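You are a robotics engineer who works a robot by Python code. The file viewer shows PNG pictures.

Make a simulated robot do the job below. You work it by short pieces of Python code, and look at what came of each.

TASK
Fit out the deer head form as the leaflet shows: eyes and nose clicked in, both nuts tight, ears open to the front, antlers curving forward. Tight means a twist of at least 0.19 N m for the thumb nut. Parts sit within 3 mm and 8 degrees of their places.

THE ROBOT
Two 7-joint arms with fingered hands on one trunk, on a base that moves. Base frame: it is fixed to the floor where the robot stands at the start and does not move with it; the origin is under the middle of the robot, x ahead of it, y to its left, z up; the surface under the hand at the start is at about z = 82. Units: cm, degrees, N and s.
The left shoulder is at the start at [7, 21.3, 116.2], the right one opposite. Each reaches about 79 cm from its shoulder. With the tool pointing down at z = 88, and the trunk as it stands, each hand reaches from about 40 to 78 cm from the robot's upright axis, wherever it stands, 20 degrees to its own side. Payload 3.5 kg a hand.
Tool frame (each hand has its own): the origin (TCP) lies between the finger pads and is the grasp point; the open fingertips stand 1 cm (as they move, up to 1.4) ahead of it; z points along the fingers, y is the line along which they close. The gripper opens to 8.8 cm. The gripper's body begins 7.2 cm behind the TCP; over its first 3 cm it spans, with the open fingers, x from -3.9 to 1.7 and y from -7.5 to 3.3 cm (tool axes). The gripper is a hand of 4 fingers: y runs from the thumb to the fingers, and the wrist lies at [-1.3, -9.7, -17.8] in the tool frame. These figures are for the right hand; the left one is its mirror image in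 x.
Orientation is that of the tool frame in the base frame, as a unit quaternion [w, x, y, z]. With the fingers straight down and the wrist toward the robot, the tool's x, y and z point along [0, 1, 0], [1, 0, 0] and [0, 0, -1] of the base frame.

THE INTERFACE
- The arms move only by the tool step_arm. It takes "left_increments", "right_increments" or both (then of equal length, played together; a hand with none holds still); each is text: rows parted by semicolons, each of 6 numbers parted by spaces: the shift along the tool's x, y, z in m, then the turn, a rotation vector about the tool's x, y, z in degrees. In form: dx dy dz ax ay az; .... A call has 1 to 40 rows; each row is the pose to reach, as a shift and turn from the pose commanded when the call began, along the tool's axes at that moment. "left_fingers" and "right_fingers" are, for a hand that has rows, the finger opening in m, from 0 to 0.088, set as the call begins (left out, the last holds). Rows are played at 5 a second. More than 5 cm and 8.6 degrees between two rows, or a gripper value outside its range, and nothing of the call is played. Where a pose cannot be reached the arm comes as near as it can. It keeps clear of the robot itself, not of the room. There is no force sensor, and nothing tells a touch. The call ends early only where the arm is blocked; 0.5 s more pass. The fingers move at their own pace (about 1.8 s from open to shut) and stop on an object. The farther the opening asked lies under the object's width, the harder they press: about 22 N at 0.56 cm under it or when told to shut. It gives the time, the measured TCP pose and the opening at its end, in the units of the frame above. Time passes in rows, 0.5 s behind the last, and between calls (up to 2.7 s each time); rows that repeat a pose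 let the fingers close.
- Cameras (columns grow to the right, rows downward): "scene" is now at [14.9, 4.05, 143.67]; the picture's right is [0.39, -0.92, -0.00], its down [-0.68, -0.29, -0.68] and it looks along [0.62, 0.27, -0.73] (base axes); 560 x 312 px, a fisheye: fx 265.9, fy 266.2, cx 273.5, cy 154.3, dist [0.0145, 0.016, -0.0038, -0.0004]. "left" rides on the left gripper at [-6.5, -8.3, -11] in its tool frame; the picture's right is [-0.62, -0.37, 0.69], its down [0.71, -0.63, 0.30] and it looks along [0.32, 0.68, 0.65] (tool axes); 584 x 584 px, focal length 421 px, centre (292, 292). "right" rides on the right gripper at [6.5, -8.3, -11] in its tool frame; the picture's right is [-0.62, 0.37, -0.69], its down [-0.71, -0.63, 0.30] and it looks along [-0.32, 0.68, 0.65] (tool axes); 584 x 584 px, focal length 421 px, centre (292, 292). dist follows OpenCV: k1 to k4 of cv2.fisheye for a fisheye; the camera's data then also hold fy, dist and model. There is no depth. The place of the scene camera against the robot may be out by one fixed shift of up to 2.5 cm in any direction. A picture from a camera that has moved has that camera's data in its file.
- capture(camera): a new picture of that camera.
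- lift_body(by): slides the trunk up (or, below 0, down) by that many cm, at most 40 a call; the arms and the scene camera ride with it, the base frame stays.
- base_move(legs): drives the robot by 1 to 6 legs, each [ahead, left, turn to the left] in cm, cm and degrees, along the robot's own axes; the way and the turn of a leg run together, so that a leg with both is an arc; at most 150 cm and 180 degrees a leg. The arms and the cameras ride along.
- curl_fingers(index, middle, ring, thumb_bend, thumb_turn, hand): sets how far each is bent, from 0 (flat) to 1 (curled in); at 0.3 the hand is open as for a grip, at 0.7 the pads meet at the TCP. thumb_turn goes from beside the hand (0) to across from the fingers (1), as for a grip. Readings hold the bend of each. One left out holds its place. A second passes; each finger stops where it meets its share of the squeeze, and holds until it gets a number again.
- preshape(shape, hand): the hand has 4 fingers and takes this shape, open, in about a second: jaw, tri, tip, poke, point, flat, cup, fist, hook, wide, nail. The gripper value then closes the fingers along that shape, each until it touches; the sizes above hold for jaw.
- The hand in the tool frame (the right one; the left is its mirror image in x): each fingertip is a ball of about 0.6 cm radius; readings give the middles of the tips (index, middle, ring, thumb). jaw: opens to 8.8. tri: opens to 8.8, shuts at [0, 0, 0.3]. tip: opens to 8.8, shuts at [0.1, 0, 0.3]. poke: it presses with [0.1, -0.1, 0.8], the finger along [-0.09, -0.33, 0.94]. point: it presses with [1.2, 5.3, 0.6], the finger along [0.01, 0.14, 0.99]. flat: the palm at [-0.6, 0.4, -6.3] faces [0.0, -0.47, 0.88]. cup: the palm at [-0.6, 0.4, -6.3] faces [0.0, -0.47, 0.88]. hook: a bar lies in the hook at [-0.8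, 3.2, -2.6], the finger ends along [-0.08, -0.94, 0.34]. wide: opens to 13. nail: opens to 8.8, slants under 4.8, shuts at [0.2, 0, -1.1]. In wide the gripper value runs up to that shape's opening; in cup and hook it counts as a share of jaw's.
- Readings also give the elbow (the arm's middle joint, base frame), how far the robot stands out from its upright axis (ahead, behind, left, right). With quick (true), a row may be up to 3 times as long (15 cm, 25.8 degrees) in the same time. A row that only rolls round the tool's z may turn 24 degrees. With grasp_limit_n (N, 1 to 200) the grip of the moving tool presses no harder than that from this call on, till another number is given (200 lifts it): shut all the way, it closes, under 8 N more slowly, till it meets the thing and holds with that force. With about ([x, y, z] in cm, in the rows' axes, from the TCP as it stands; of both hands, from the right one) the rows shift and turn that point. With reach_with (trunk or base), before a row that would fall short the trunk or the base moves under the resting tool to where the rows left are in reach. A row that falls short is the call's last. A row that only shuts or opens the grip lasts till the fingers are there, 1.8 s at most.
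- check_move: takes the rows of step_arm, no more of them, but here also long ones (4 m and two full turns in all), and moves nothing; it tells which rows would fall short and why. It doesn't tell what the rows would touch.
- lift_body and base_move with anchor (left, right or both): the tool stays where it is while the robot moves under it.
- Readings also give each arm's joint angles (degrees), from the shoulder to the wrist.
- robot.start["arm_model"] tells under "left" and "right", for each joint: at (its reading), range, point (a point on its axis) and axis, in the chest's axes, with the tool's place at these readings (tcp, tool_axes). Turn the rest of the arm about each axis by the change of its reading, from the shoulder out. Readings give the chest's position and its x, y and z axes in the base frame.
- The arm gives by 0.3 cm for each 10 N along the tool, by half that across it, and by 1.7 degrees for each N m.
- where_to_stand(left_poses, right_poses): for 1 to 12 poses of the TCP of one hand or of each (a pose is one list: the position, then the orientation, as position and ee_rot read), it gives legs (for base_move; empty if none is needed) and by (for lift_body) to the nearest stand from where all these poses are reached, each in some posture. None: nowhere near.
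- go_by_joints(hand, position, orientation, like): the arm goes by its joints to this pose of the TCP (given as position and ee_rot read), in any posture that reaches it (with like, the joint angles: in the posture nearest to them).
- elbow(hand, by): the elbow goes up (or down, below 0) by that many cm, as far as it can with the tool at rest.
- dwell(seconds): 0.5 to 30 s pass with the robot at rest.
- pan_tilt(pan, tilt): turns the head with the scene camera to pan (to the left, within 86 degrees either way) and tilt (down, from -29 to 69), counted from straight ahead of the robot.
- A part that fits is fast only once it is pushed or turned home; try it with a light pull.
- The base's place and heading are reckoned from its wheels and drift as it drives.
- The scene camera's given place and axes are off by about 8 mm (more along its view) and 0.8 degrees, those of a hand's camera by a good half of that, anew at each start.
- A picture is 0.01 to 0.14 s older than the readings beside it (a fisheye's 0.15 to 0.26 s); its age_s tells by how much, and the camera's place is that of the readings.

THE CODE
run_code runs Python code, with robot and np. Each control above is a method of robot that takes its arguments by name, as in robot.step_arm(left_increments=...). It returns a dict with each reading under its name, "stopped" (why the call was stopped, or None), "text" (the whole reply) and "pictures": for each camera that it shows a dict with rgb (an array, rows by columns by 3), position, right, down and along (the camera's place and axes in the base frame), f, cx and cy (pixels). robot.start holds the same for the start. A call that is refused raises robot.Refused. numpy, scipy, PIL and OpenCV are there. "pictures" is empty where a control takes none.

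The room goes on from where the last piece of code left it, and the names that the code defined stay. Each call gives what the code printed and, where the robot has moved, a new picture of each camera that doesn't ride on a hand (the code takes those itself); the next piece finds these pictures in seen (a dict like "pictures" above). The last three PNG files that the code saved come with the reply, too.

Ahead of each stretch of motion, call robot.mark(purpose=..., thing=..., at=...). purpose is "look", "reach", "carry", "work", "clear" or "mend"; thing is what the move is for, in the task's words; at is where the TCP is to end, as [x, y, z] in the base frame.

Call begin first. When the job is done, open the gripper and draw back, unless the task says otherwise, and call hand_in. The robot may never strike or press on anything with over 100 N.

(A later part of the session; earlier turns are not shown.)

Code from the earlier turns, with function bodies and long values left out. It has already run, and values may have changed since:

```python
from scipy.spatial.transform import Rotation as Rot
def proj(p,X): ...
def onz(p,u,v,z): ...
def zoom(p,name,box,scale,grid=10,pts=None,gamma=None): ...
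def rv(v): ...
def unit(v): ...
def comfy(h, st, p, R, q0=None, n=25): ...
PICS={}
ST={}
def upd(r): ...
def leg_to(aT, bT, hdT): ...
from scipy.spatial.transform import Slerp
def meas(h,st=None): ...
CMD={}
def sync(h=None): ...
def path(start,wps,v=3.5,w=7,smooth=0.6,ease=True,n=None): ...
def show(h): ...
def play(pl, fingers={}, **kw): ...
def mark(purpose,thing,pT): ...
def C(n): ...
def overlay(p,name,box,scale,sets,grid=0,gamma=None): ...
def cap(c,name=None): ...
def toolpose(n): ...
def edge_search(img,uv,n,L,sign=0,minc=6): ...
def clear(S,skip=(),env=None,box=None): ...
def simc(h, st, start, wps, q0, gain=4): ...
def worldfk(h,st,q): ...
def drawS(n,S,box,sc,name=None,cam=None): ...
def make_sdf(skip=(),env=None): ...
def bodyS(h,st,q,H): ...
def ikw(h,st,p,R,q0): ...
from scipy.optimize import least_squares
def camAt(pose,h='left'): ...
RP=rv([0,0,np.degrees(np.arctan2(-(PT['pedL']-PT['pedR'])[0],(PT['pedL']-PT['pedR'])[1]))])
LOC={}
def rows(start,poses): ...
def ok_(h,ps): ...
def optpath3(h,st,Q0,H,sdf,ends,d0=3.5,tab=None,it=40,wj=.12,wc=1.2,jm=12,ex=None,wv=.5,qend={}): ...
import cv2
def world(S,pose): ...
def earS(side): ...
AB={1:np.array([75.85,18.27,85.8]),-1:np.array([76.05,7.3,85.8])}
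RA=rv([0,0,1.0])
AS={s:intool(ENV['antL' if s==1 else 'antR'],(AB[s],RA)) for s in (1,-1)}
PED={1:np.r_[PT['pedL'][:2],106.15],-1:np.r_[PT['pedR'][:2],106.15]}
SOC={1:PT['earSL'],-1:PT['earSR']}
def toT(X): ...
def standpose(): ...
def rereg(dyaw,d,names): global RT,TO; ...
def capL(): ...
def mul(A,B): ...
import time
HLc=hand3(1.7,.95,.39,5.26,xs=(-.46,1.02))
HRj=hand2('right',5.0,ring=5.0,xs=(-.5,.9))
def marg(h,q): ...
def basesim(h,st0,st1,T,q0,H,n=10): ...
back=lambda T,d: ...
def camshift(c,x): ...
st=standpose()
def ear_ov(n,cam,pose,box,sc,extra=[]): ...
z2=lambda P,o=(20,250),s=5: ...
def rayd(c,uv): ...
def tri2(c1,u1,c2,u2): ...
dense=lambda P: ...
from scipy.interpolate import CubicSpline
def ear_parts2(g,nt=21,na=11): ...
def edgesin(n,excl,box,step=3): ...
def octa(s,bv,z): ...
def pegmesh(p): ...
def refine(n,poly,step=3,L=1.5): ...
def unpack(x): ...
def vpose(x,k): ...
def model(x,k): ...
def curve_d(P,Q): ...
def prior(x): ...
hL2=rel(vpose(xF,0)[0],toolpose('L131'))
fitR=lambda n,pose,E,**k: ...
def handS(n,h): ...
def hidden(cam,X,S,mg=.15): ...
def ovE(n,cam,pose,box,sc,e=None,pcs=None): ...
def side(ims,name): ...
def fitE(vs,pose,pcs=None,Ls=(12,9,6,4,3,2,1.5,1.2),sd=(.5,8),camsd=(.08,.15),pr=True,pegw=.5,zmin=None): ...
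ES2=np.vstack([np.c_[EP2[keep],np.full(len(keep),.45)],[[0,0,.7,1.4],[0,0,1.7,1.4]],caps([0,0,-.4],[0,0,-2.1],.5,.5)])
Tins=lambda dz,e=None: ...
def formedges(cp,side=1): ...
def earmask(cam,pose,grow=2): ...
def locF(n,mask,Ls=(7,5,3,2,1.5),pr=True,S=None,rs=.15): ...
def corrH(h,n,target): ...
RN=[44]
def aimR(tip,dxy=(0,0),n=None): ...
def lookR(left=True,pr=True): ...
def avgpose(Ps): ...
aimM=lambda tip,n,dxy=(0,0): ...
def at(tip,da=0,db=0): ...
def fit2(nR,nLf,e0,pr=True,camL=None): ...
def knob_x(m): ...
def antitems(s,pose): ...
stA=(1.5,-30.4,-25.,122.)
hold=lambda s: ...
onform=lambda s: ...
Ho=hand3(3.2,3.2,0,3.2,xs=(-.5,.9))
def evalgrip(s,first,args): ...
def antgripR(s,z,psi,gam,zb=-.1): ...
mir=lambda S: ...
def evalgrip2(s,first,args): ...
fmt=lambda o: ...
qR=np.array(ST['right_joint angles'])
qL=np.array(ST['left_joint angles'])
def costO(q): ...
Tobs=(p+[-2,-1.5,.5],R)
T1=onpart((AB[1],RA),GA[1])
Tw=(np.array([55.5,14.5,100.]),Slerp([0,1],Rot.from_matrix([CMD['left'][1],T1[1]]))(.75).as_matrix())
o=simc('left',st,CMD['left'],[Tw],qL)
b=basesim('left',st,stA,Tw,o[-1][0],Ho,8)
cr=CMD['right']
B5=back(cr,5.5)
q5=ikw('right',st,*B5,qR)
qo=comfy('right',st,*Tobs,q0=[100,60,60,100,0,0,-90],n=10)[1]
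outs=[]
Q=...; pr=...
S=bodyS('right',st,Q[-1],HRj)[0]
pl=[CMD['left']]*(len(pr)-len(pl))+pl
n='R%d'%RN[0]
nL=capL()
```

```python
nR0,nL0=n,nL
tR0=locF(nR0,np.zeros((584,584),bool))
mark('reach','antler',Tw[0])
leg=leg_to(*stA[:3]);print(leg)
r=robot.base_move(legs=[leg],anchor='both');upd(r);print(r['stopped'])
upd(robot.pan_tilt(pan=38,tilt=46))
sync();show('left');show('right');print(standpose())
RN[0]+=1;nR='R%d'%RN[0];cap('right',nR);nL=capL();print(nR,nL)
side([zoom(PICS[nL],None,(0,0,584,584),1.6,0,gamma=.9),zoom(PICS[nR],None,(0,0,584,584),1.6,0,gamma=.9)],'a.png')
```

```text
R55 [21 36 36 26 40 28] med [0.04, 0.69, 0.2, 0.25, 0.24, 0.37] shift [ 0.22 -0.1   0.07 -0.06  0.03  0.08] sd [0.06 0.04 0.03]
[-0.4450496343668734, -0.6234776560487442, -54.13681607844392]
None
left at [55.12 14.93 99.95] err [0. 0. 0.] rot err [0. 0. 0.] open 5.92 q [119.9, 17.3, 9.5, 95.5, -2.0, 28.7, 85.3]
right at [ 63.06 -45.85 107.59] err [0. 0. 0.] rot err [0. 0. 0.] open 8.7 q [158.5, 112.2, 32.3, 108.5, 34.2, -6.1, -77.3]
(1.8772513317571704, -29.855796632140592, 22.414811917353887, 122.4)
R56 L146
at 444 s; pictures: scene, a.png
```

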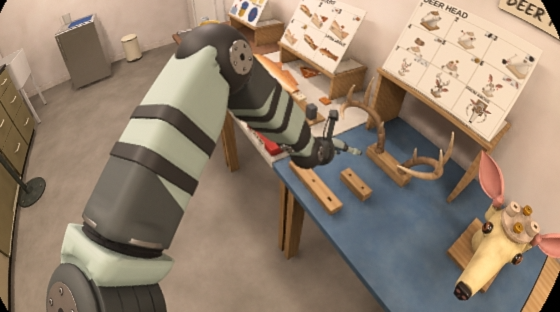

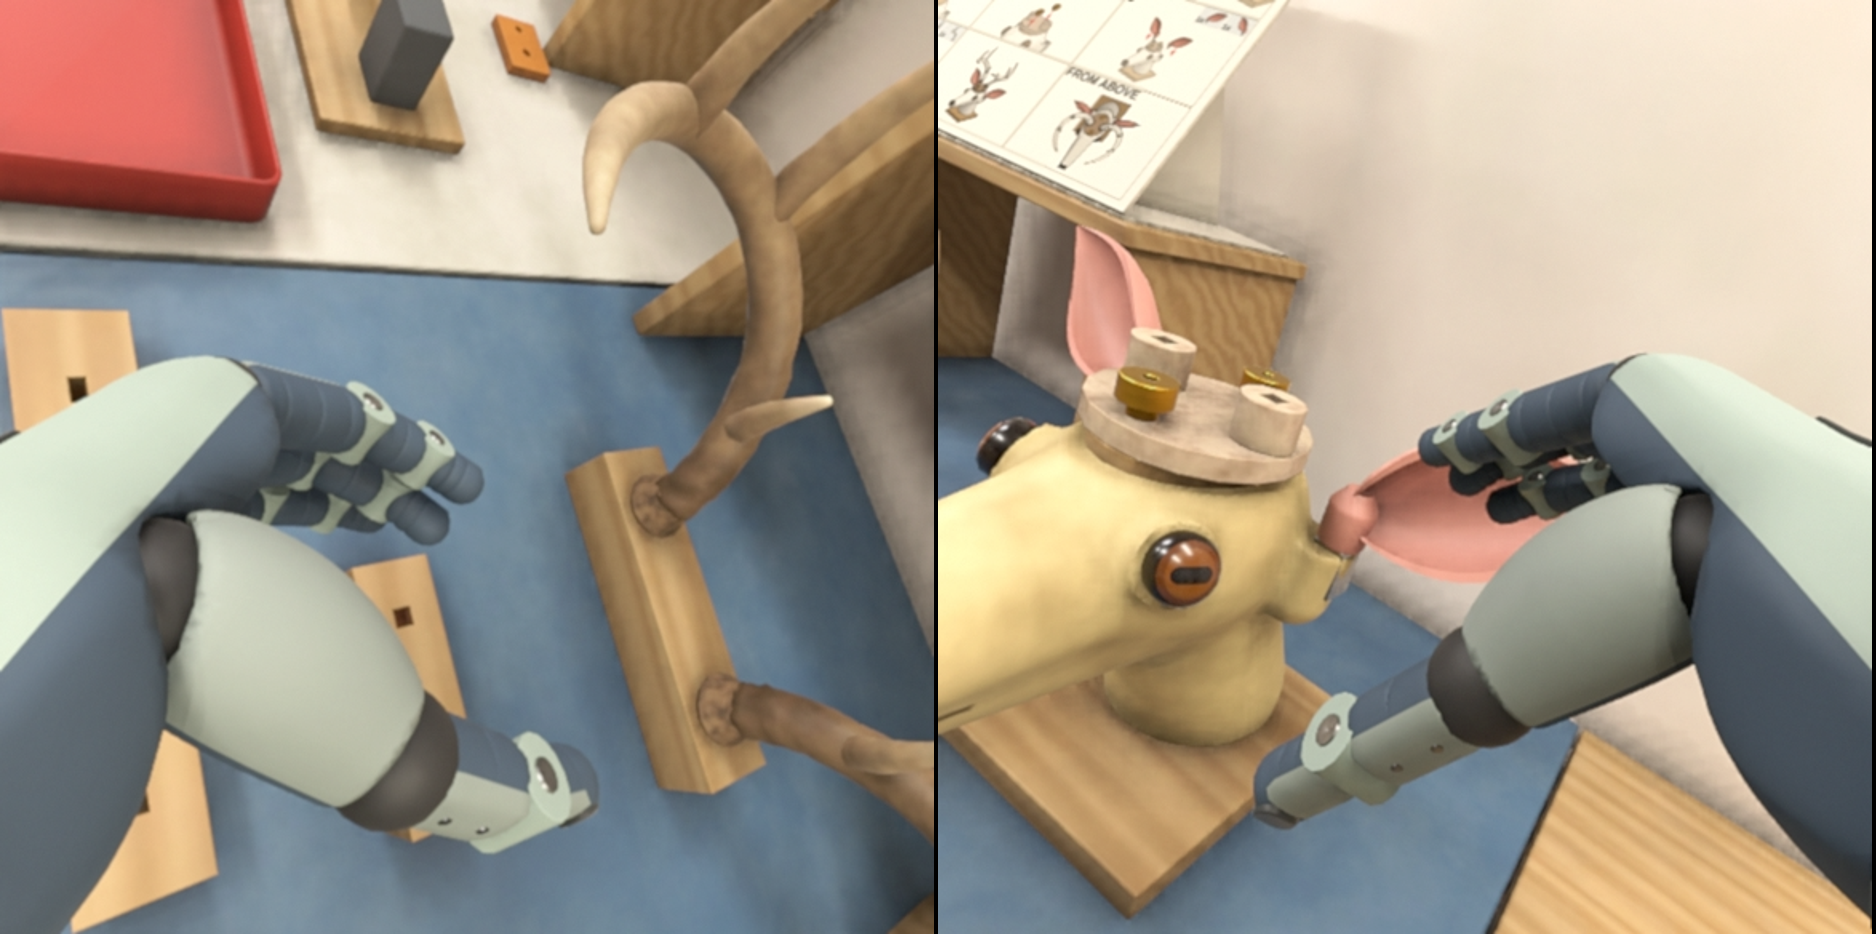

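```python
print(r['text'][-900:]);print([k for k in r if k not in ('pictures',)])
st=standpose();qR=np.array(ST['right_joint angles']);qL=np.array(ST['left_joint angles'])
def basesim0(h,st0,st1,T,q0,n=16):
    q=np.array(q0,float)
    for f in np.linspace(0,1,n+1)[1:]:
        s_=tuple(np.array(st0)*(1-f)+np.array(st1)*f);q2=ikw(h,s_,*T,q);print(round(s_[2]),q2.round(),'max step',np.abs(q2-q).max().round(1));q=q2
basesim0('right',st,stA,CMD['right'],qR,10)
r2=comfy('right',st,*CMD['right'],q0=[89,105,79,112,7,-13,-66],n=3);print(r2, ST['right_elbow']);basesim0('right',st,stA,CMD['right'],r2[1],10)
```

```text
left_bend: [0.42, 0.42, 0.27, 0.41, 1.0]
left_fingertips: [[-0.5, 3.71, 0.28], [1.09, 3.71, 0.48], [2.35, 5.26, -0.05], [0.8, -3.64, 0.21]]
left_joint angles: [119.9, 17.3, 9.5, 95.6, -2.0, 28.7, 85.3]
left_elbow: [16.53, 16.87, 134.29]
right_position: [75.76, -20.74, 107.63]
right_ee_rot: [-0.157, 0.349, 0.857, 0.345]
right_opening: 8.7
right_shape: jaw
right_bend: [0.32, 0.3, 0.3, 0.33, 0.97]
right_fingertips: [[0.47, 4.68, 0.28], [-0.88, 4.99, 0.37], [-2.31, 4.96, 0.0], [0.1, -5.02, 0.13]]
right_joint angles: [158.6, 112.2, 32.3, 108.6, 34.3, -6.1, -77.3]
right_elbow: [50.19, -59.32, 112.21]
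trunk travel left (down, up): [-78.7, 5.3]
robot x, y, heading: [12.43, -27.07, 42.9]
stands out: [69.6, 26.5, 35.7, 55.6]
chest position: [12.87, -27.18, 122.39]
chest axes: [[0.7326, 0.6806, -0.0029], [-0.6806, 0.7326, 0.0012], [0.0029, 0.0011, 1.0]]
head pan, tilt: [-8.0, 48.0]
cut short: leg 1
['stopped', 'text', 'time', 'left_position', 'left_ee_rot', 'left_opening', 'left_shape', 'left_bend', 'left_fingertips', 'left_joint angles', 'left_elbow', 'right_position', 'right_ee_rot', 'right_opening', 'right_shape', 'right_bend', 'right_fingertips', 'right_joint angles', 'right_elbow', 'trunk travel left (down, up)', 'robot x, y, heading', 'stands out', 'chest position', 'chest axes', 'head pan, tilt', 'cut short']
18 [157.  84.   5. 107.  -2.  -8. -61.] max step 36.6
13 [135.  69.  17. 103. -17.  -7. -52.] max step 22.0
8 [126.  60.  23.  99. -22.  -6. -48.] max step 9.4
3 [119.  52.  28.  95. -24.  -6. -45.] max step 8.2
-1 [115.  44.  32.  90. -25.  -7. -42.] max step 7.7
-6 [111.  37.  36.  85. -25.  -8. -39.] max step 7.4
-11 [108.  29.  39.  79. -25. -10. -37.] max step 7.3
-16 [105.  22.  42.  73. -25. -13. -35.] max step 7.3
-20 [102.  15.  45.  65. -25. -16. -34.] max step 7.4
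-25 [ 99.   7.  48.  57. -24. -21. -32.] max step 8.6
(np.float64(34.67411511673549), array([ 89.36,  97.59,  77.96, 109.33,   5.3 ,  -9.37, -64.96]), array([  5.62, -50.91,  -0.56])) [50.19, -59.32, 112.21]
18 [ 90.  89.  78. 107.   5.  -8. -64.] max step 8.4
13 [ 90.  81.  78. 104.   5.  -8. -63.] max step 8.4
8 [ 90.  72.  78. 100.   5.  -8. -63.] max step 8.4
3 [ 89.  64.  79.  96.   5.  -9. -62.] max step 8.4
-1 [ 89.  56.  79.  91.   5. -10. -61.] max step 8.3
-6 [ 89.  47.  79.  86.   5. -11. -61.] max step 8.3
-11 [ 89.  39.  80.  81.   6. -13. -61.] max step 8.4
-16 [ 88.  31.  80.  74.   6. -16. -61.] max step 8.5
-20 [ 88.  22.  80.  67.   6. -19. -61.] max step 8.7
-25 [ 88.  13.  80.  59.   6. -23. -61.] max step 9.0
at 444 s; pictures: none, as the robot has not moved
```

```python
mark('reach','antler',Tw[0])
r=robot.elbow(hand='right',by=9);upd(r);print(r['text'][-200:],ST['right_joint angles'],ST['right_elbow'])
leg=leg_to(*stA[:3]);print(leg)
r=robot.base_move(legs=[leg],anchor='both');upd(r);print(r['stopped'],r.get('cut short'))
sync();show('left');show('right');print(standpose())
RN[0]+=1;nR='R%d'%RN[0];cap('right',nR);nL=capL();print(nR,nL)
side([zoom(PICS[nL],None,(0,0,584,584),1.6,0,gamma=.9),zoom(PICS[nR],None,(0,0,584,584),1.6,0,gamma=.9)],'a.png')
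```

```text
2.9]
stands out: [69.7, 26.5, 35.7, 56.7]
chest position: [12.88, -27.03, 122.44]
chest axes: [[0.7324, 0.6809, -0.0029], [-0.6809, 0.7324, 0.0011], [0.0028, 0.0012, 1.0]]
head pan, tilt: [38.0, 45.9] [99.8, 98.6, 69.4, 109.8, 7.4, -9.4, -66.1] [51.19, -60.79, 121.16]
[-0.45755499554367324, -0.6897535430162078, -46.41309159352609]
None None
left at [54.14 16.26 99.85] err [0. 0. 0.] rot err [0. 0. 0.] open 5.92 q [155.2, 52.3, -73.0, 115.4, -46.6, 35.1, 64.1]
right at [ 63.45 -44.4  107.6 ] err [0. 0. 0.] rot err [0. 0. 0.] open 8.7 q [90.7, 14.3, 72.9, 61.5, -0.7, -21.9, -55.1]
(1.6239837158782393, -30.56181045264767, -22.693170902642358, 122.44)
R57 L147
at 453 s; pictures: scene, a.png
```

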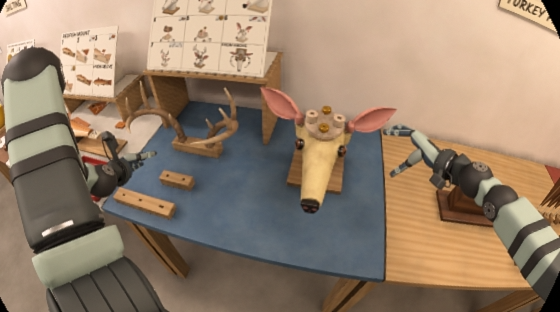

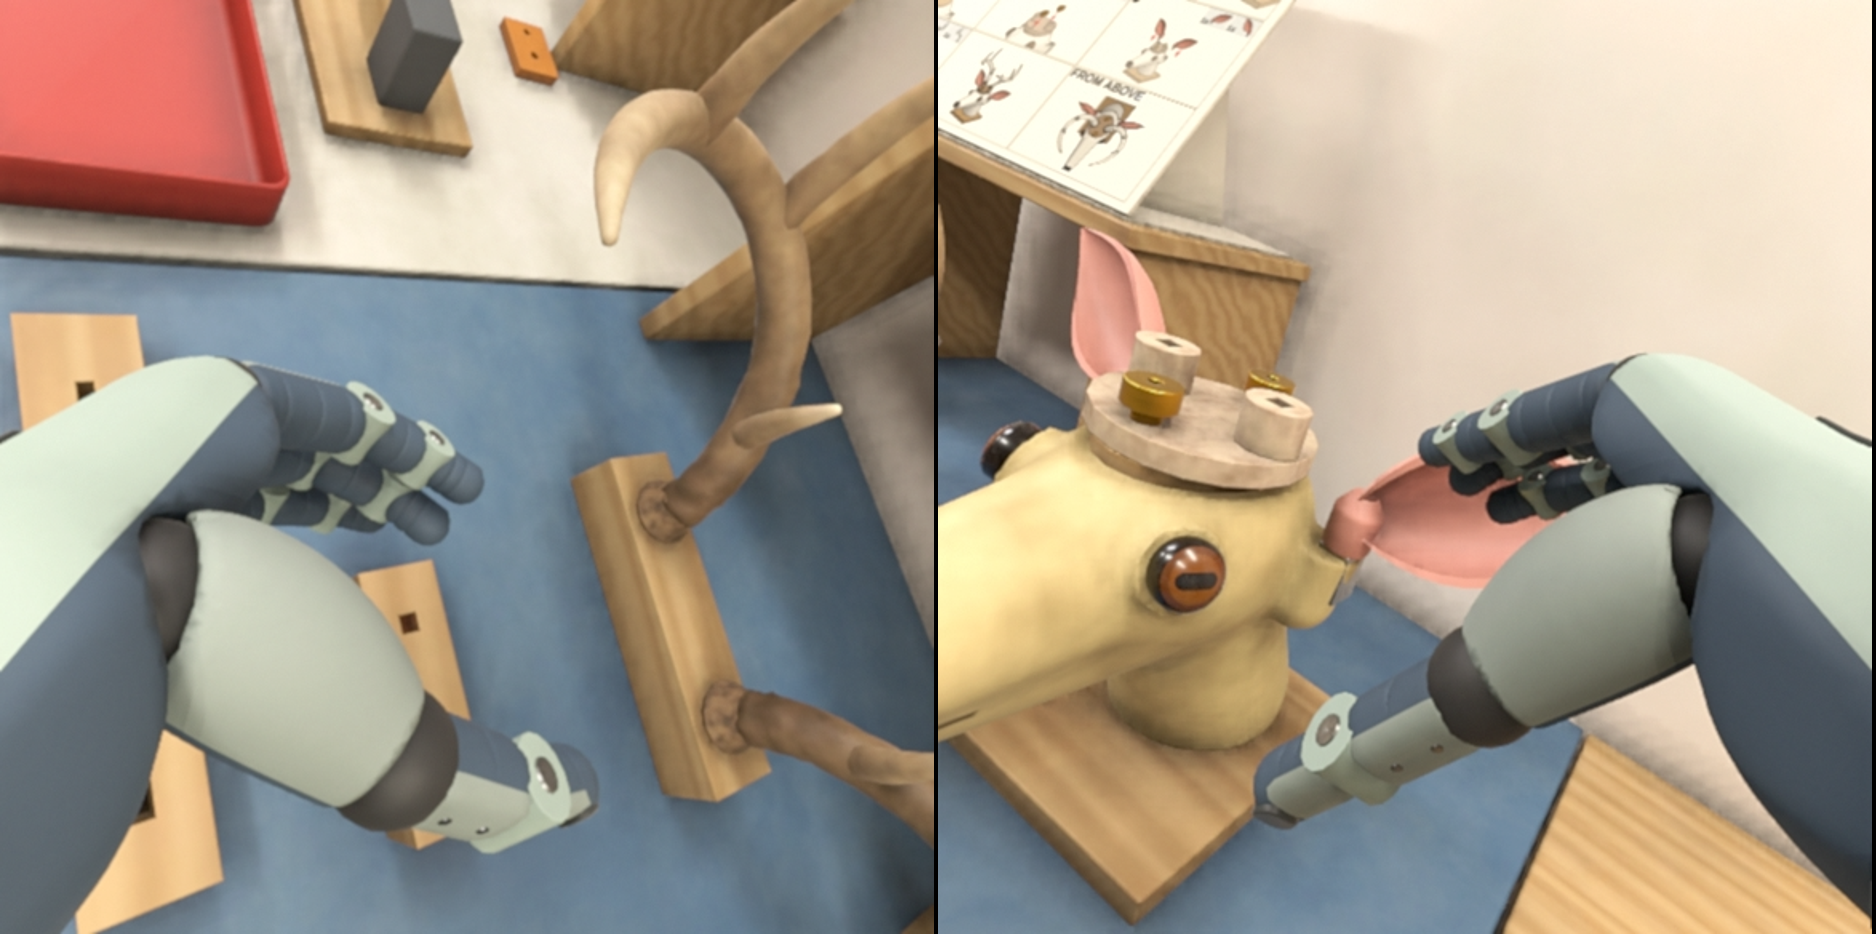

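```python
def flowpts(n0,n1,X):
    g0=cv2.cvtColor(PICS[n0]['rgb'].astype('uint8'),cv2.COLOR_RGB2GRAY);g1=cv2.cvtColor(PICS[n1]['rgb'].astype('uint8'),cv2.COLOR_RGB2GRAY)
    p1,ok,err=cv2.calcOpticalFlowPyrLK(g0,g1,X.astype('float32')[:,None],None,winSize=(25,25),maxLevel=3);return p1[:,0]
cA=C('L145');uA=np.array([(351,294),(409,278),(474,475),(440,491),(413,488),(249,383),(262,344),(76,191),(286,92),(395,200)],float);zA=[82.05,85.8,85.8,85.8,82.05,85.19,85.19,84.62,82.05,82.05]
XA=np.array([onz(cA,*u,z) for u,z in zip(uA,zA)]);uA1=flowpts('L145',nL,uA)
cB=camAt(LOC['R55'],'right');XB=np.array([PED[1],PED[-1],[70.5,-29.8,106.2],SOC[-1]]+[onz(cB,120,547,83.4),onz(cB,402,456,82.05)]);uB=proj(cB,XB);uB1=flowpts('R55',nR,uB)
ch=toT(ST['chest position']);cl1,cr1=C(nL),C(nR)
s_=least_squares(lambda x:np.r_[(proj(camshift(cl1,x),XA)-uA1).ravel(),(proj(camshift(cr1,x),XB)-uB1).ravel()],np.zeros(3),loss='soft_l1');print(s_.x,np.abs(s_.fun).round(1))
rereg(s_.x[2],[s_.x[0],s_.x[1],0],[nL,nR]);st=standpose();print(st);show('left');show('right')
tR=locF(nR,np.zeros((584,584),bool))
```

```text
[ 0.22 -0.38 -0.9 ] [0.5 0.1 0.6 0.1 1.  0.4 2.2 0.2 2.1 0.3 1.  1.4 0.8 0.7 0.7 1.8 0.4 0.6 0.1 0.7 1.  0.4 1.4 0.2 0.9 0.5 1.3 0.2 0.8 0.8 1.3 7.4]
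(1.839016246919131, -30.9392370297385, -23.59232022366039, 122.44)
left at [55.08 15.06 99.85] err [0. 0. 0.] rot err [0. 0. 0.] open 5.92 q [155.2, 52.3, -73.0, 115.4, -46.6, 35.1, 64.1]
right at [ 63.44 -45.75 107.6 ] err [0. 0. 0.] rot err [0. 0. 0.] open 8.7 q [90.7, 14.3, 72.9, 61.5, -0.7, -21.9, -55.1]
R57 [21 36 36 26 40 27] med [0.05, 0.55, 0.19, 0.23, 0.24, 0.6] shift [-0.11 -0.17  0.21 -0.23  0.18 -0.04] sd [0.06 0.04 0.03]
at 453 s; pictures: none, as the robot has not moved
```

```python
print(AS[1][22:].round(1).tolist())
AW=np.vstack([hold(1),hold(-1)])
side([drawS(nL,AW,(330,0,584,520),2.2),drawS('L135',AW,(200,0,584,330),3.2)],'a.png')
side([zoom(PICS['R38'],None,(130,400,250,520),7,0,gamma=.7),zoom(PICS['L126'],None,(180,60,340,200),6,0,gamma=.7)],'b.png')
```

```text
[[1.0, 8.3, 10.7, 1.1], [0.7, 8.9, 11.0, 1.1], [0.3, 9.4, 11.3, 1.1], [-0.1, 9.9, 11.6, 1.0], [-0.5, 10.4, 11.9, 1.0], [-1.0, 10.9, 12.1, 1.0], [-1.5, 11.3, 12.3, 1.0], [-2.1, 11.6, 12.6, 1.0], [-2.7, 11.9, 12.8, 1.0], [-3.3, 12.2, 13.0, 1.0], [-4.0, 12.3, 13.2, 0.9], [-4.7, 12.5, 13.4, 0.9], [-5.4, 12.5, 13.5, 0.9], [-6.1, 12.5, 13.7, 0.9], [-6.9, 12.4, 13.9, 0.9], [-7.7, 12.3, 14.1, 0.9], [-8.5, 12.0, 14.3, 0.9], [-9.2, 11.8, 14.4, 0.9], [-10.0, 11.4, 14.6, 0.8], [-10.8, 11.0, 14.8, 0.8], [-11.6, 10.5, 15.0, 0.7], [-12.3, 9.9, 15.2, 0.7], [-13.1, 9.3, 15.4, 0.6], [-13.8, 8.6, 15.7, 0.6], [-14.5, 7.9, 15.9, 0.5], [-15.1, 7.1, 16.1, 0.5], [-15.8, 6.2, 16.4, 0.4], [-16.4, 5.3, 16.7, 0.4], [1.1, 2.3, 6.2, 0.7], [0.8, 2.2, 7.0, 0.6], [0.5, 2.0, 7.8, 0.6], [0.2, 1.9, 8.6, 0.5], [-0.2, 1.8, 9.4, 0.5], [-0.5, 1.7, 10.3, 0.4], [-0.8, 1.6, 11.1, 0.4], [-1.1, 1.4, 11.9, 0.3], [0.1, 9.7, 11.5, 0.9], [0.1, 9.8, 12.3, 0.9], [0.1, 9.9, 13.1, 0.8], [0.1, 10.0, 14.0, 0.8], [0.1, 10.1, 14.8, 0.8], [0.1,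 10.2, 15.7, 0.7], [0.1, 10.2, 16.5, 0.7], [0.1, 10.3, 17.3, 0.7], [0.1, 10.4, 18.2, 0.6], [0.1, 10.4, 18.2, 0.6], [-0.1, 10.2, 19.0, 0.6], [-0.3, 10.1, 19.9, 0.6], [-0.4, 9.9, 20.8, 0.5], [-0.6, 9.7, 21.7, 0.4], [-0.8, 9.5, 22.5, 0.4], [-1.0, 9.3, 23.4, 0.4], [-1.1, 9.2, 24.3, 0.3], [-6.7, 12.4, 13.9, 0.8], [-6.8, 12.2, 14.7, 0.8], [-6.9, 12.1, 15.5, 0.8], [-7.1, 11.9, 16.2, 0.7], [-7.2, 11.7, 17.0, 0.6], [-7.3, 11.6, 17.8, 0.6], [-7.4, 11.4, 18.6, 0.6], [-7.6, 11.2, 19.4, 0.5], [-7.7, 11.1, 20.2, 0.4], [-7.8, 10.9, 21.0, 0.4], [-8.0, 10.7, 21.8, 0.3], [-8.1, 10.6, 22.5, 0.3]]
at 453 s; pictures: a.png, b.png
```

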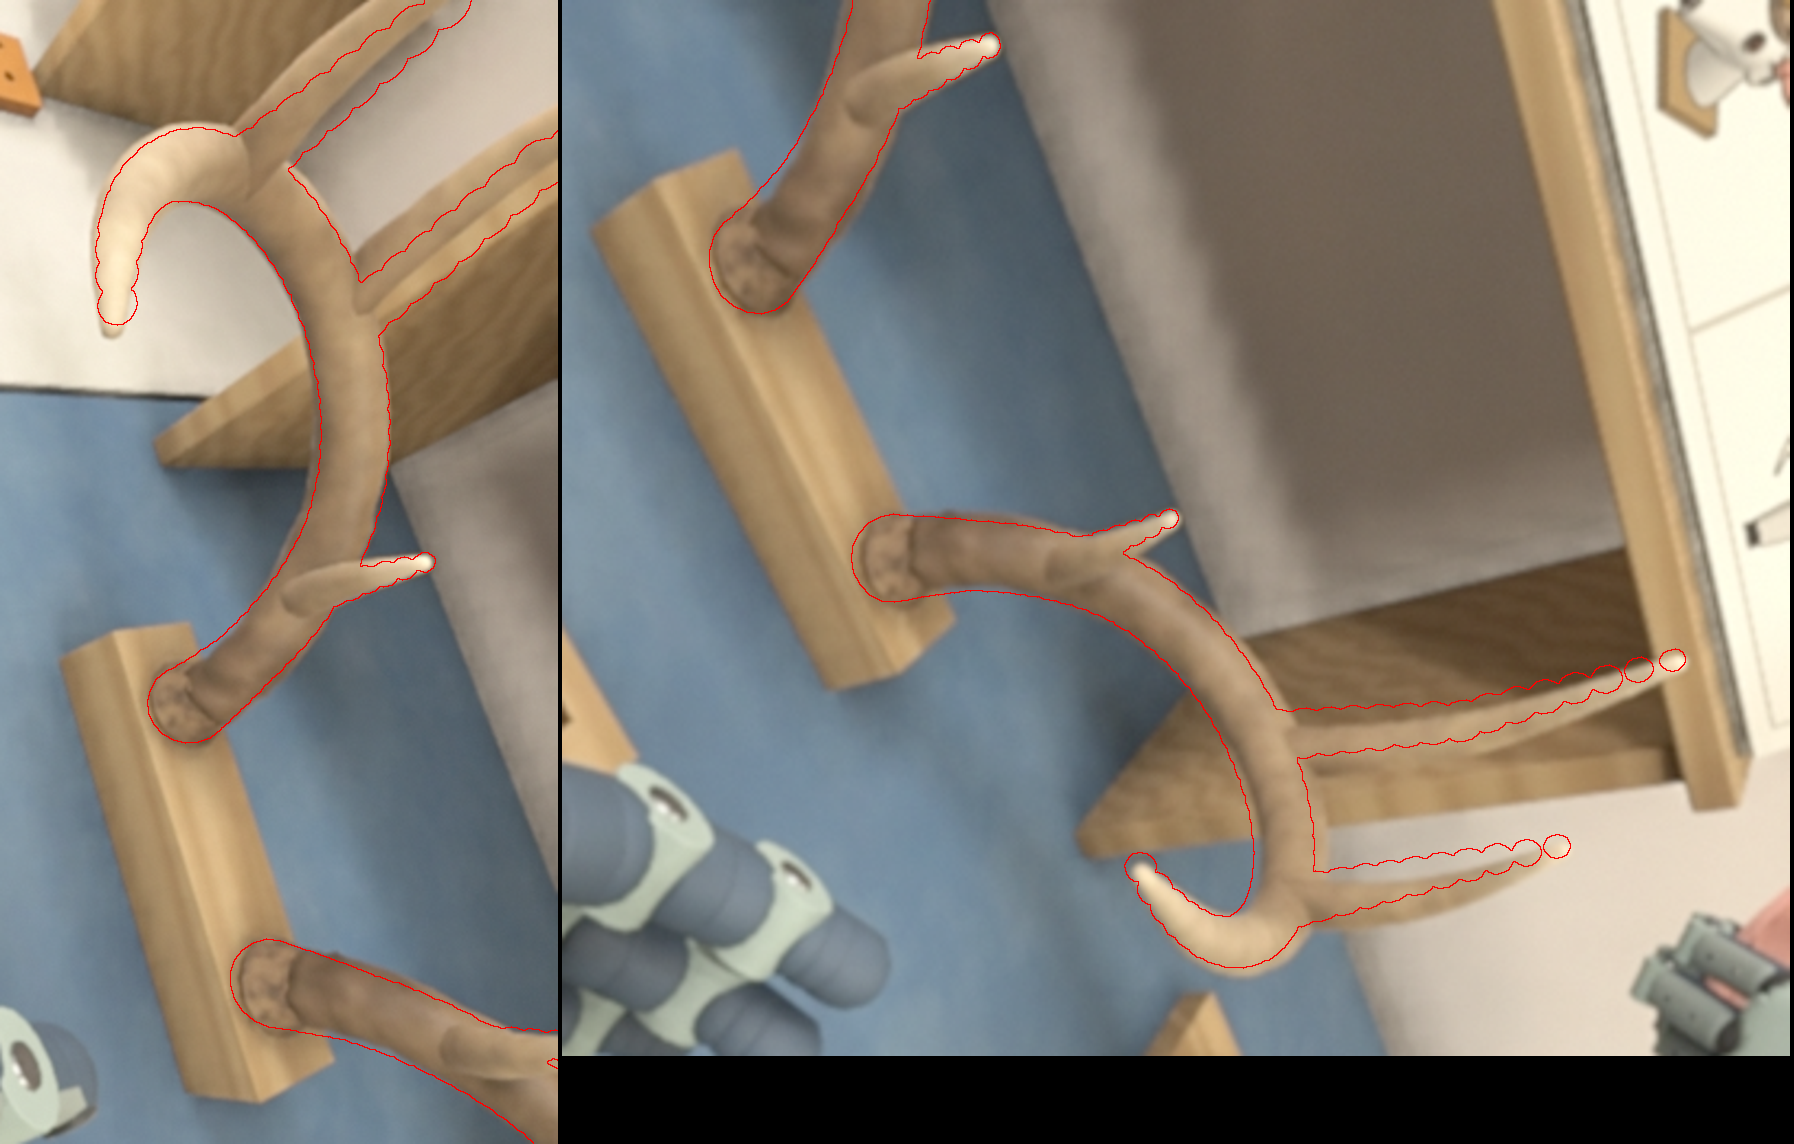

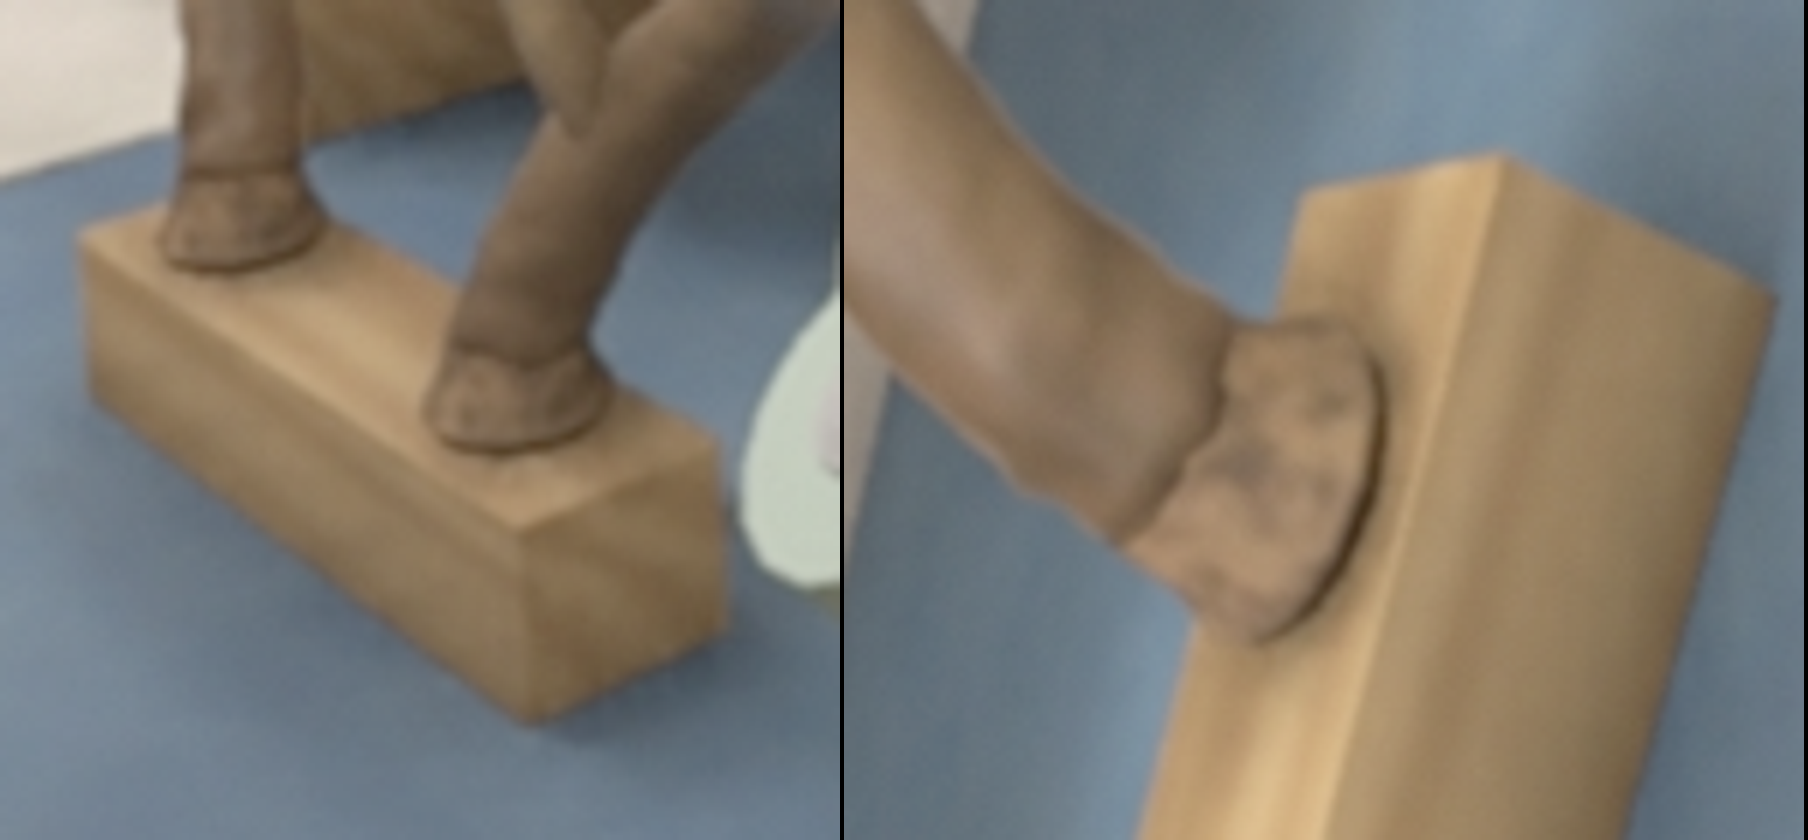

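```python
B0=AS[1][:50];kn=[1.5,4,7,11,16,21,26,32,38,44,49]
b0=np.array([[np.interp(k,np.arange(50),B0[:,j]) for j in range(4)] for k in kn]);b0[0,3]=1.3;b0[1,3]=1.27;b0[-1,3]=.22
def tine0(S): T=np.array([[np.interp(f*(len(S)-1),np.arange(len(S)),S[:,j]) for j in range(4)] for f in (0,.33,.67,1)]);T[-1,3]=.2;return T
t0_=[tine0(AS[1][50:58]),tine0(AS[1][58:75]),tine0(AS[1][75:87])];t0_[1][1:3,1]+=.3;t0_[2][1:3,1]+=.4;t0_[1][0,:2]+=[-.3,.4]
A0=np.r_[b0.ravel(),np.concatenate([t.ravel() for t in t0_]),1.6,.2]
def basis(k,n): return CubicSpline(k,np.eye(len(k)))(np.linspace(k[0],k[-1],n))
Bb=basis(kn,100);Bt=[basis([0,1,2,3],n) for n in (22,36,28)]
def ant_curves(a,s):
    C_=[Bb@a[:44].reshape(11,4)]+[Bt[i]@a[44+16*i:60+16*i].reshape(4,4) for i in range(3)];return [c*[1,s,1,1] for c in C_]
def ant_spheres(a,s): C_=ant_curves(a,s);return np.vstack([[[0,0,.55,a[92]-.05],[0,0,1.1,1.4]]]+[c[::2] for c in C_])
th_=np.linspace(0,2*np.pi,28,endpoint=False)
def ant_sil(a,s,pose,o):
    C_=ant_curves(a,s);ol=pose[1].T@(o-pose[0]);X=[];T=[];M=[];N=[]
    for i,c in enumerate(C_):
        t=np.gradient(c[:,:3],axis=0);t/=np.linalg.norm(t,axis=1)[:,None];v=c[:,:3]-ol;v/=np.linalg.norm(v,axis=1)[:,None];n=np.cross(t,v);m=np.linalg.norm(n,axis=1);n/=m[:,None]
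        for sg in (1,-1): X.append(c[:,:3]+sg*n*c[:,3:]);T.append(t);M.append(m);N.append(sg*n)
        # the rounded tip
        tt=unit(t[-1]-v[-1]*(t[-1]@v[-1]));X.append(np.tile(c[-1,:3]+tt*c[-1,3],(3,1)));T.append(np.tile(n[-1],(3,1)));M.append(np.ones(3));N.append(np.tile(tt,(3,1)))
    rg=np.c_[np.cos(th_),np.sin(th_),0*th_];X.append(rg*a[92]+[0,0,a[93]]);T.append(np.c_[-rg[:,1],rg[:,0],0*th_]);M.append(np.where(rg@unit(ol*[1,1,0])>-.05,1.,0.));N.append(rg)
    return np.vstack(X)@pose[1].T+pose[0],np.vstack(T)@pose[1].T,np.concatenate(M),np.vstack(N)@pose[1].T
def onray(o,X,S,mg):
    D=X-o;L=np.linalg.norm(D,axis=1);D=D/L[:,None];V=S[:,:3]-o;t=D@V.T;d2=(V*V).sum(1)[None]-t*t;return ((d2<(S[:,3]+mg)**2)&(t>0)).any(1)
def blkedges(g,o):
    c=np.array([g[0],g[1],0]);R=rv([0,0,g[5]]);q=lambda sa,sb,z:c+R@[sa*g[2]/2,sb*g[3]/2,z];P=[];T=[]
    cs=[(1,1),(-1,1),(-1,-1),(1,-1)];vis=[R@[(cs[k][0]+cs[(k+1)%4][0])/2,(cs[k][1]+cs[(k+1)%4][1])/2,0]@(o-q(*cs[k],0))>0 for k in range(4)];ok=[]
    for k in range(4):
        for A,B,v in ((q(*cs[k],g[4]),q(*cs[(k+1)%4],g[4]),not vis[k]),(q(*cs[k],82.05),q(*cs[(k+1)%4],82.05),vis[k]),(q(*cs[k],82.05),q(*cs[k],g[4]),vis[k]!=vis[k-1])):
            m=12 if np.linalg.norm(B-A)>8 else 5;P+=[A+(B-A)*f for f in np.linspace(.12,.88,m)];T+=[unit(B-A)]*m;ok+=[v]*m
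    return np.array(P),np.array(T),np.array(ok)
gK0=np.array([75.8,12.75,4.3,18.0,85.8,1.]);gEb=np.array([59.86,12.59,3.64,11.04,85.19,.89])
VW=['L126','L127','L129','L130','L135','L145','L147','R38','R39','R40','R44','L121','L107']
def occS(n):
    h=PICS[n]['cam'];tp=toolpose(n);S=[world(handS(n,h),tp)]
    if n in('L126','L127','L129','L130'): S.append(world(ES2,mul(tp,hL2)))
    if n in('R38','R39','R40'):
        tl=meas('left',PICS[n]['st']) if n!='R38' else toolpose('L129');tl=toolpose({'R38':'L129','R39':'L130','R40':'L131'}[n]);S+=[world(HLc,tl),world(ES2,mul(tl,hL2))]
    if n=='L121': S.append(world(ES2,(np.array([59.8,15.6,85.2]),RP)))
    if n=='L107': S+=[world(earS(s),(np.array([59.8,12.6+3*s,85.2]),RP)) for s in(1,-1)]
    return np.vstack(S)
CV={n:C(n) for n in VW};OC={n:occS(n) for n in VW}
def camx(c,d): R=rv(d[3:]);return dict(c,position=c['position']+d[:3],right=R@c['right'],down=R@c['down'],along=R@c['along'])
def unA(x): return A0+x[:94],{s:(AB[s]+x[94+6*i:97+6*i],rv(x[97+6*i:100+6*i])@RA) for i,s in enumerate((1,-1))},gK0+x[106:112]
def ptsA(x,k):
    a,ps,gK=unA(x);cam=camx(CV[VW[k]],x[112+6*k:118+6*k]);o=cam['position'];L=[ant_sil(a,s,ps[s],o) for s in(1,-1)];b=[blkedges(gK,o),blkedges(gEb,o)]
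    return cam,np.vstack([l[0] for l in L]+[z[0] for z in b]),L,b
def observe(x,k,Ls):
    cam,X,L,b=ptsA(x,k);a,ps,gK=unA(x);o=cam['position'];T=np.vstack([l[1] for l in L]+[z[1] for z in b]);ok=np.r_[L[0][2]>.55,L[1][2]>.55,b[0][2],b[1][2]];nA=2*len(L[0][0])
    SA=np.vstack([np.vstack([world(c,ps[s]) for c in ant_curves(a,s)]) for s in(1,-1)]);Nn=np.vstack([l[3] for l in L])
    ok[:nA]&=~onray(o,X[:nA]+Nn*.22,SA,0);ok[nA:]&=~onray(o,X[nA:],np.vstack([SA]+[[[*(ps[s][0]+[0,0,.5]),1.6]] for s in(1,-1)]),.25)
    ok&=((X-o)@cam['along']>3)&~hidden(cam,X,OC[VW[k]],.3);uv=proj(cam,X);ok&=(uv.min(1)>5)&(uv.max(1)<578)
    t=proj(cam,X+.01*T)-uv;nn=np.c_[t[:,1],-t[:,0]]/np.linalg.norm(t,axis=1)[:,None];i=np.where(ok)[0];e,g=edge_search(PICS[VW[k]]['rgb'].astype(float),uv[i],nn[i],Ls,0,3);return i[g],e[g],nn[i[g]]
sdA=np.r_[np.tile([.4,.4,.4,.12],23),.1,.1,np.tile([.2,.2,.1,.7,.7,.7],2),.2,.2,.2,.3,.1,.5,np.tile([.15,.15,.15,.15,.15,.15],len(VW))]
xA=np.zeros(len(sdA));t0=time.time()
def bundle(xA,Lss):
  for Ls in Lss:
    Hs=np.diag(1/sdA**2);g=xA/sdA**2;med=[]
    for k in range(len(VW)):
        i,e,nn=observe(xA,k,Ls)
        def r_(x): cam,X,_,_=ptsA(x,k);return ((proj(cam,X[i])-e)*nn).sum(1)
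        r0=r_(xA);idx=list(range(112))+list(range(112+6*k,118+6*k));J=np.array([(r_(xA+1e-3*np.eye(len(xA))[j])-r0)/1e-3 for j in idx]).T
        w=1/(1+(r0/max(Ls*.45,.7))**2)/1.**2;Hs[np.ix_(idx,idx)]+=J.T@(J*w[:,None]);g[idx]+=J.T@(w*r0);med.append((len(i),round(float(np.median(np.abs(r0))),2)))
    xA=xA-np.linalg.solve(Hs,g)
  print(med);return xA
xA=bundle(xA,(7,6,4));print(time.time()-t0)
```

```text
[(161, 0.25), (175, 0.25), (196, 0.25), (192, 0.25), (435, 0.5), (349, 0.5), (347, 0.25), (615, 0.75), (416, 0.5), (389, 0.5), (110, 1.75), (180, 0.25), (165, 0.5)]
32.374123096466064
at 453 s; pictures: none, as the robot has not moved
```

```python
xA=bundle(xA,(5,4,3,3,2.5,2.5));aF,psF,gK=unA(xA);print(xA[94:112].round(2),gK);print(xA[112:].reshape(-1,6).round(2))
def ovA(k,box,sc):
    i,e,nn=observe(xA,k,2.5);cam,X,_,_=ptsA(xA,k);return overlay(PICS[VW[k]],None,box,sc,[proj(cam,X[i]),e],gamma=.8)
side([ovA(6,(330,0,584,520),2.2),ovA(4,(200,0,584,330),3.2)],'a.png');side([ovA(7,(10,265,270,510),4),ovA(10,(440,40,584,290),4)],'b.png')
```

```text
[(164, 0.25), (178, 0.25), (190, 0.25), (192, 0.25), (427, 0.25), (342, 0.25), (340, 0.25), (594, 0.25), (398, 0.25), (372, 0.25), (101, 0.25), (176, 0.25), (156, 0.25)]
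[-0.05  0.09  0.02  0.15 -0.09  0.41 -0.07 -0.06  0.03 -0.24 -0.6  -0.43  0.07  0.08  0.07  0.06  0.05 -0.22] [75.87 12.83  4.37 18.06 85.85  0.78]
[[ 0.03 -0.01  0.03  0.   -0.01  0.02]
 [ 0.02 -0.    0.05  0.06  0.02  0.07]
 [ 0.27 -0.03  0.11  0.08  0.21  0.18]
 [ 0.07  0.05  0.13 -0.06 -0.    0.02]
 [ 0.1  -0.01  0.08 -0.01  0.08  0.17]
 [ 0.03 -0.02  0.08  0.08 -0.12  0.1 ]
 [ 0.05  0.14  0.06  0.04 -0.01 -0.12]
 [ 0.07 -0.1   0.08  0.   -0.05 -0.01]
 [ 0.03  0.03  0.05 -0.01 -0.18 -0.06]
 [ 0.1   0.1   0.07 -0.04 -0.11 -0.08]
 [-0.02  0.05  0.06  0.04 -0.05 -0.04]
 [ 0.01  0.02  0.12  0.01  0.02 -0.05]
 [-0.03  0.01  0.06  0.04 -0.15 -0.02]]
at 453 s; pictures: a.png, b.png
```

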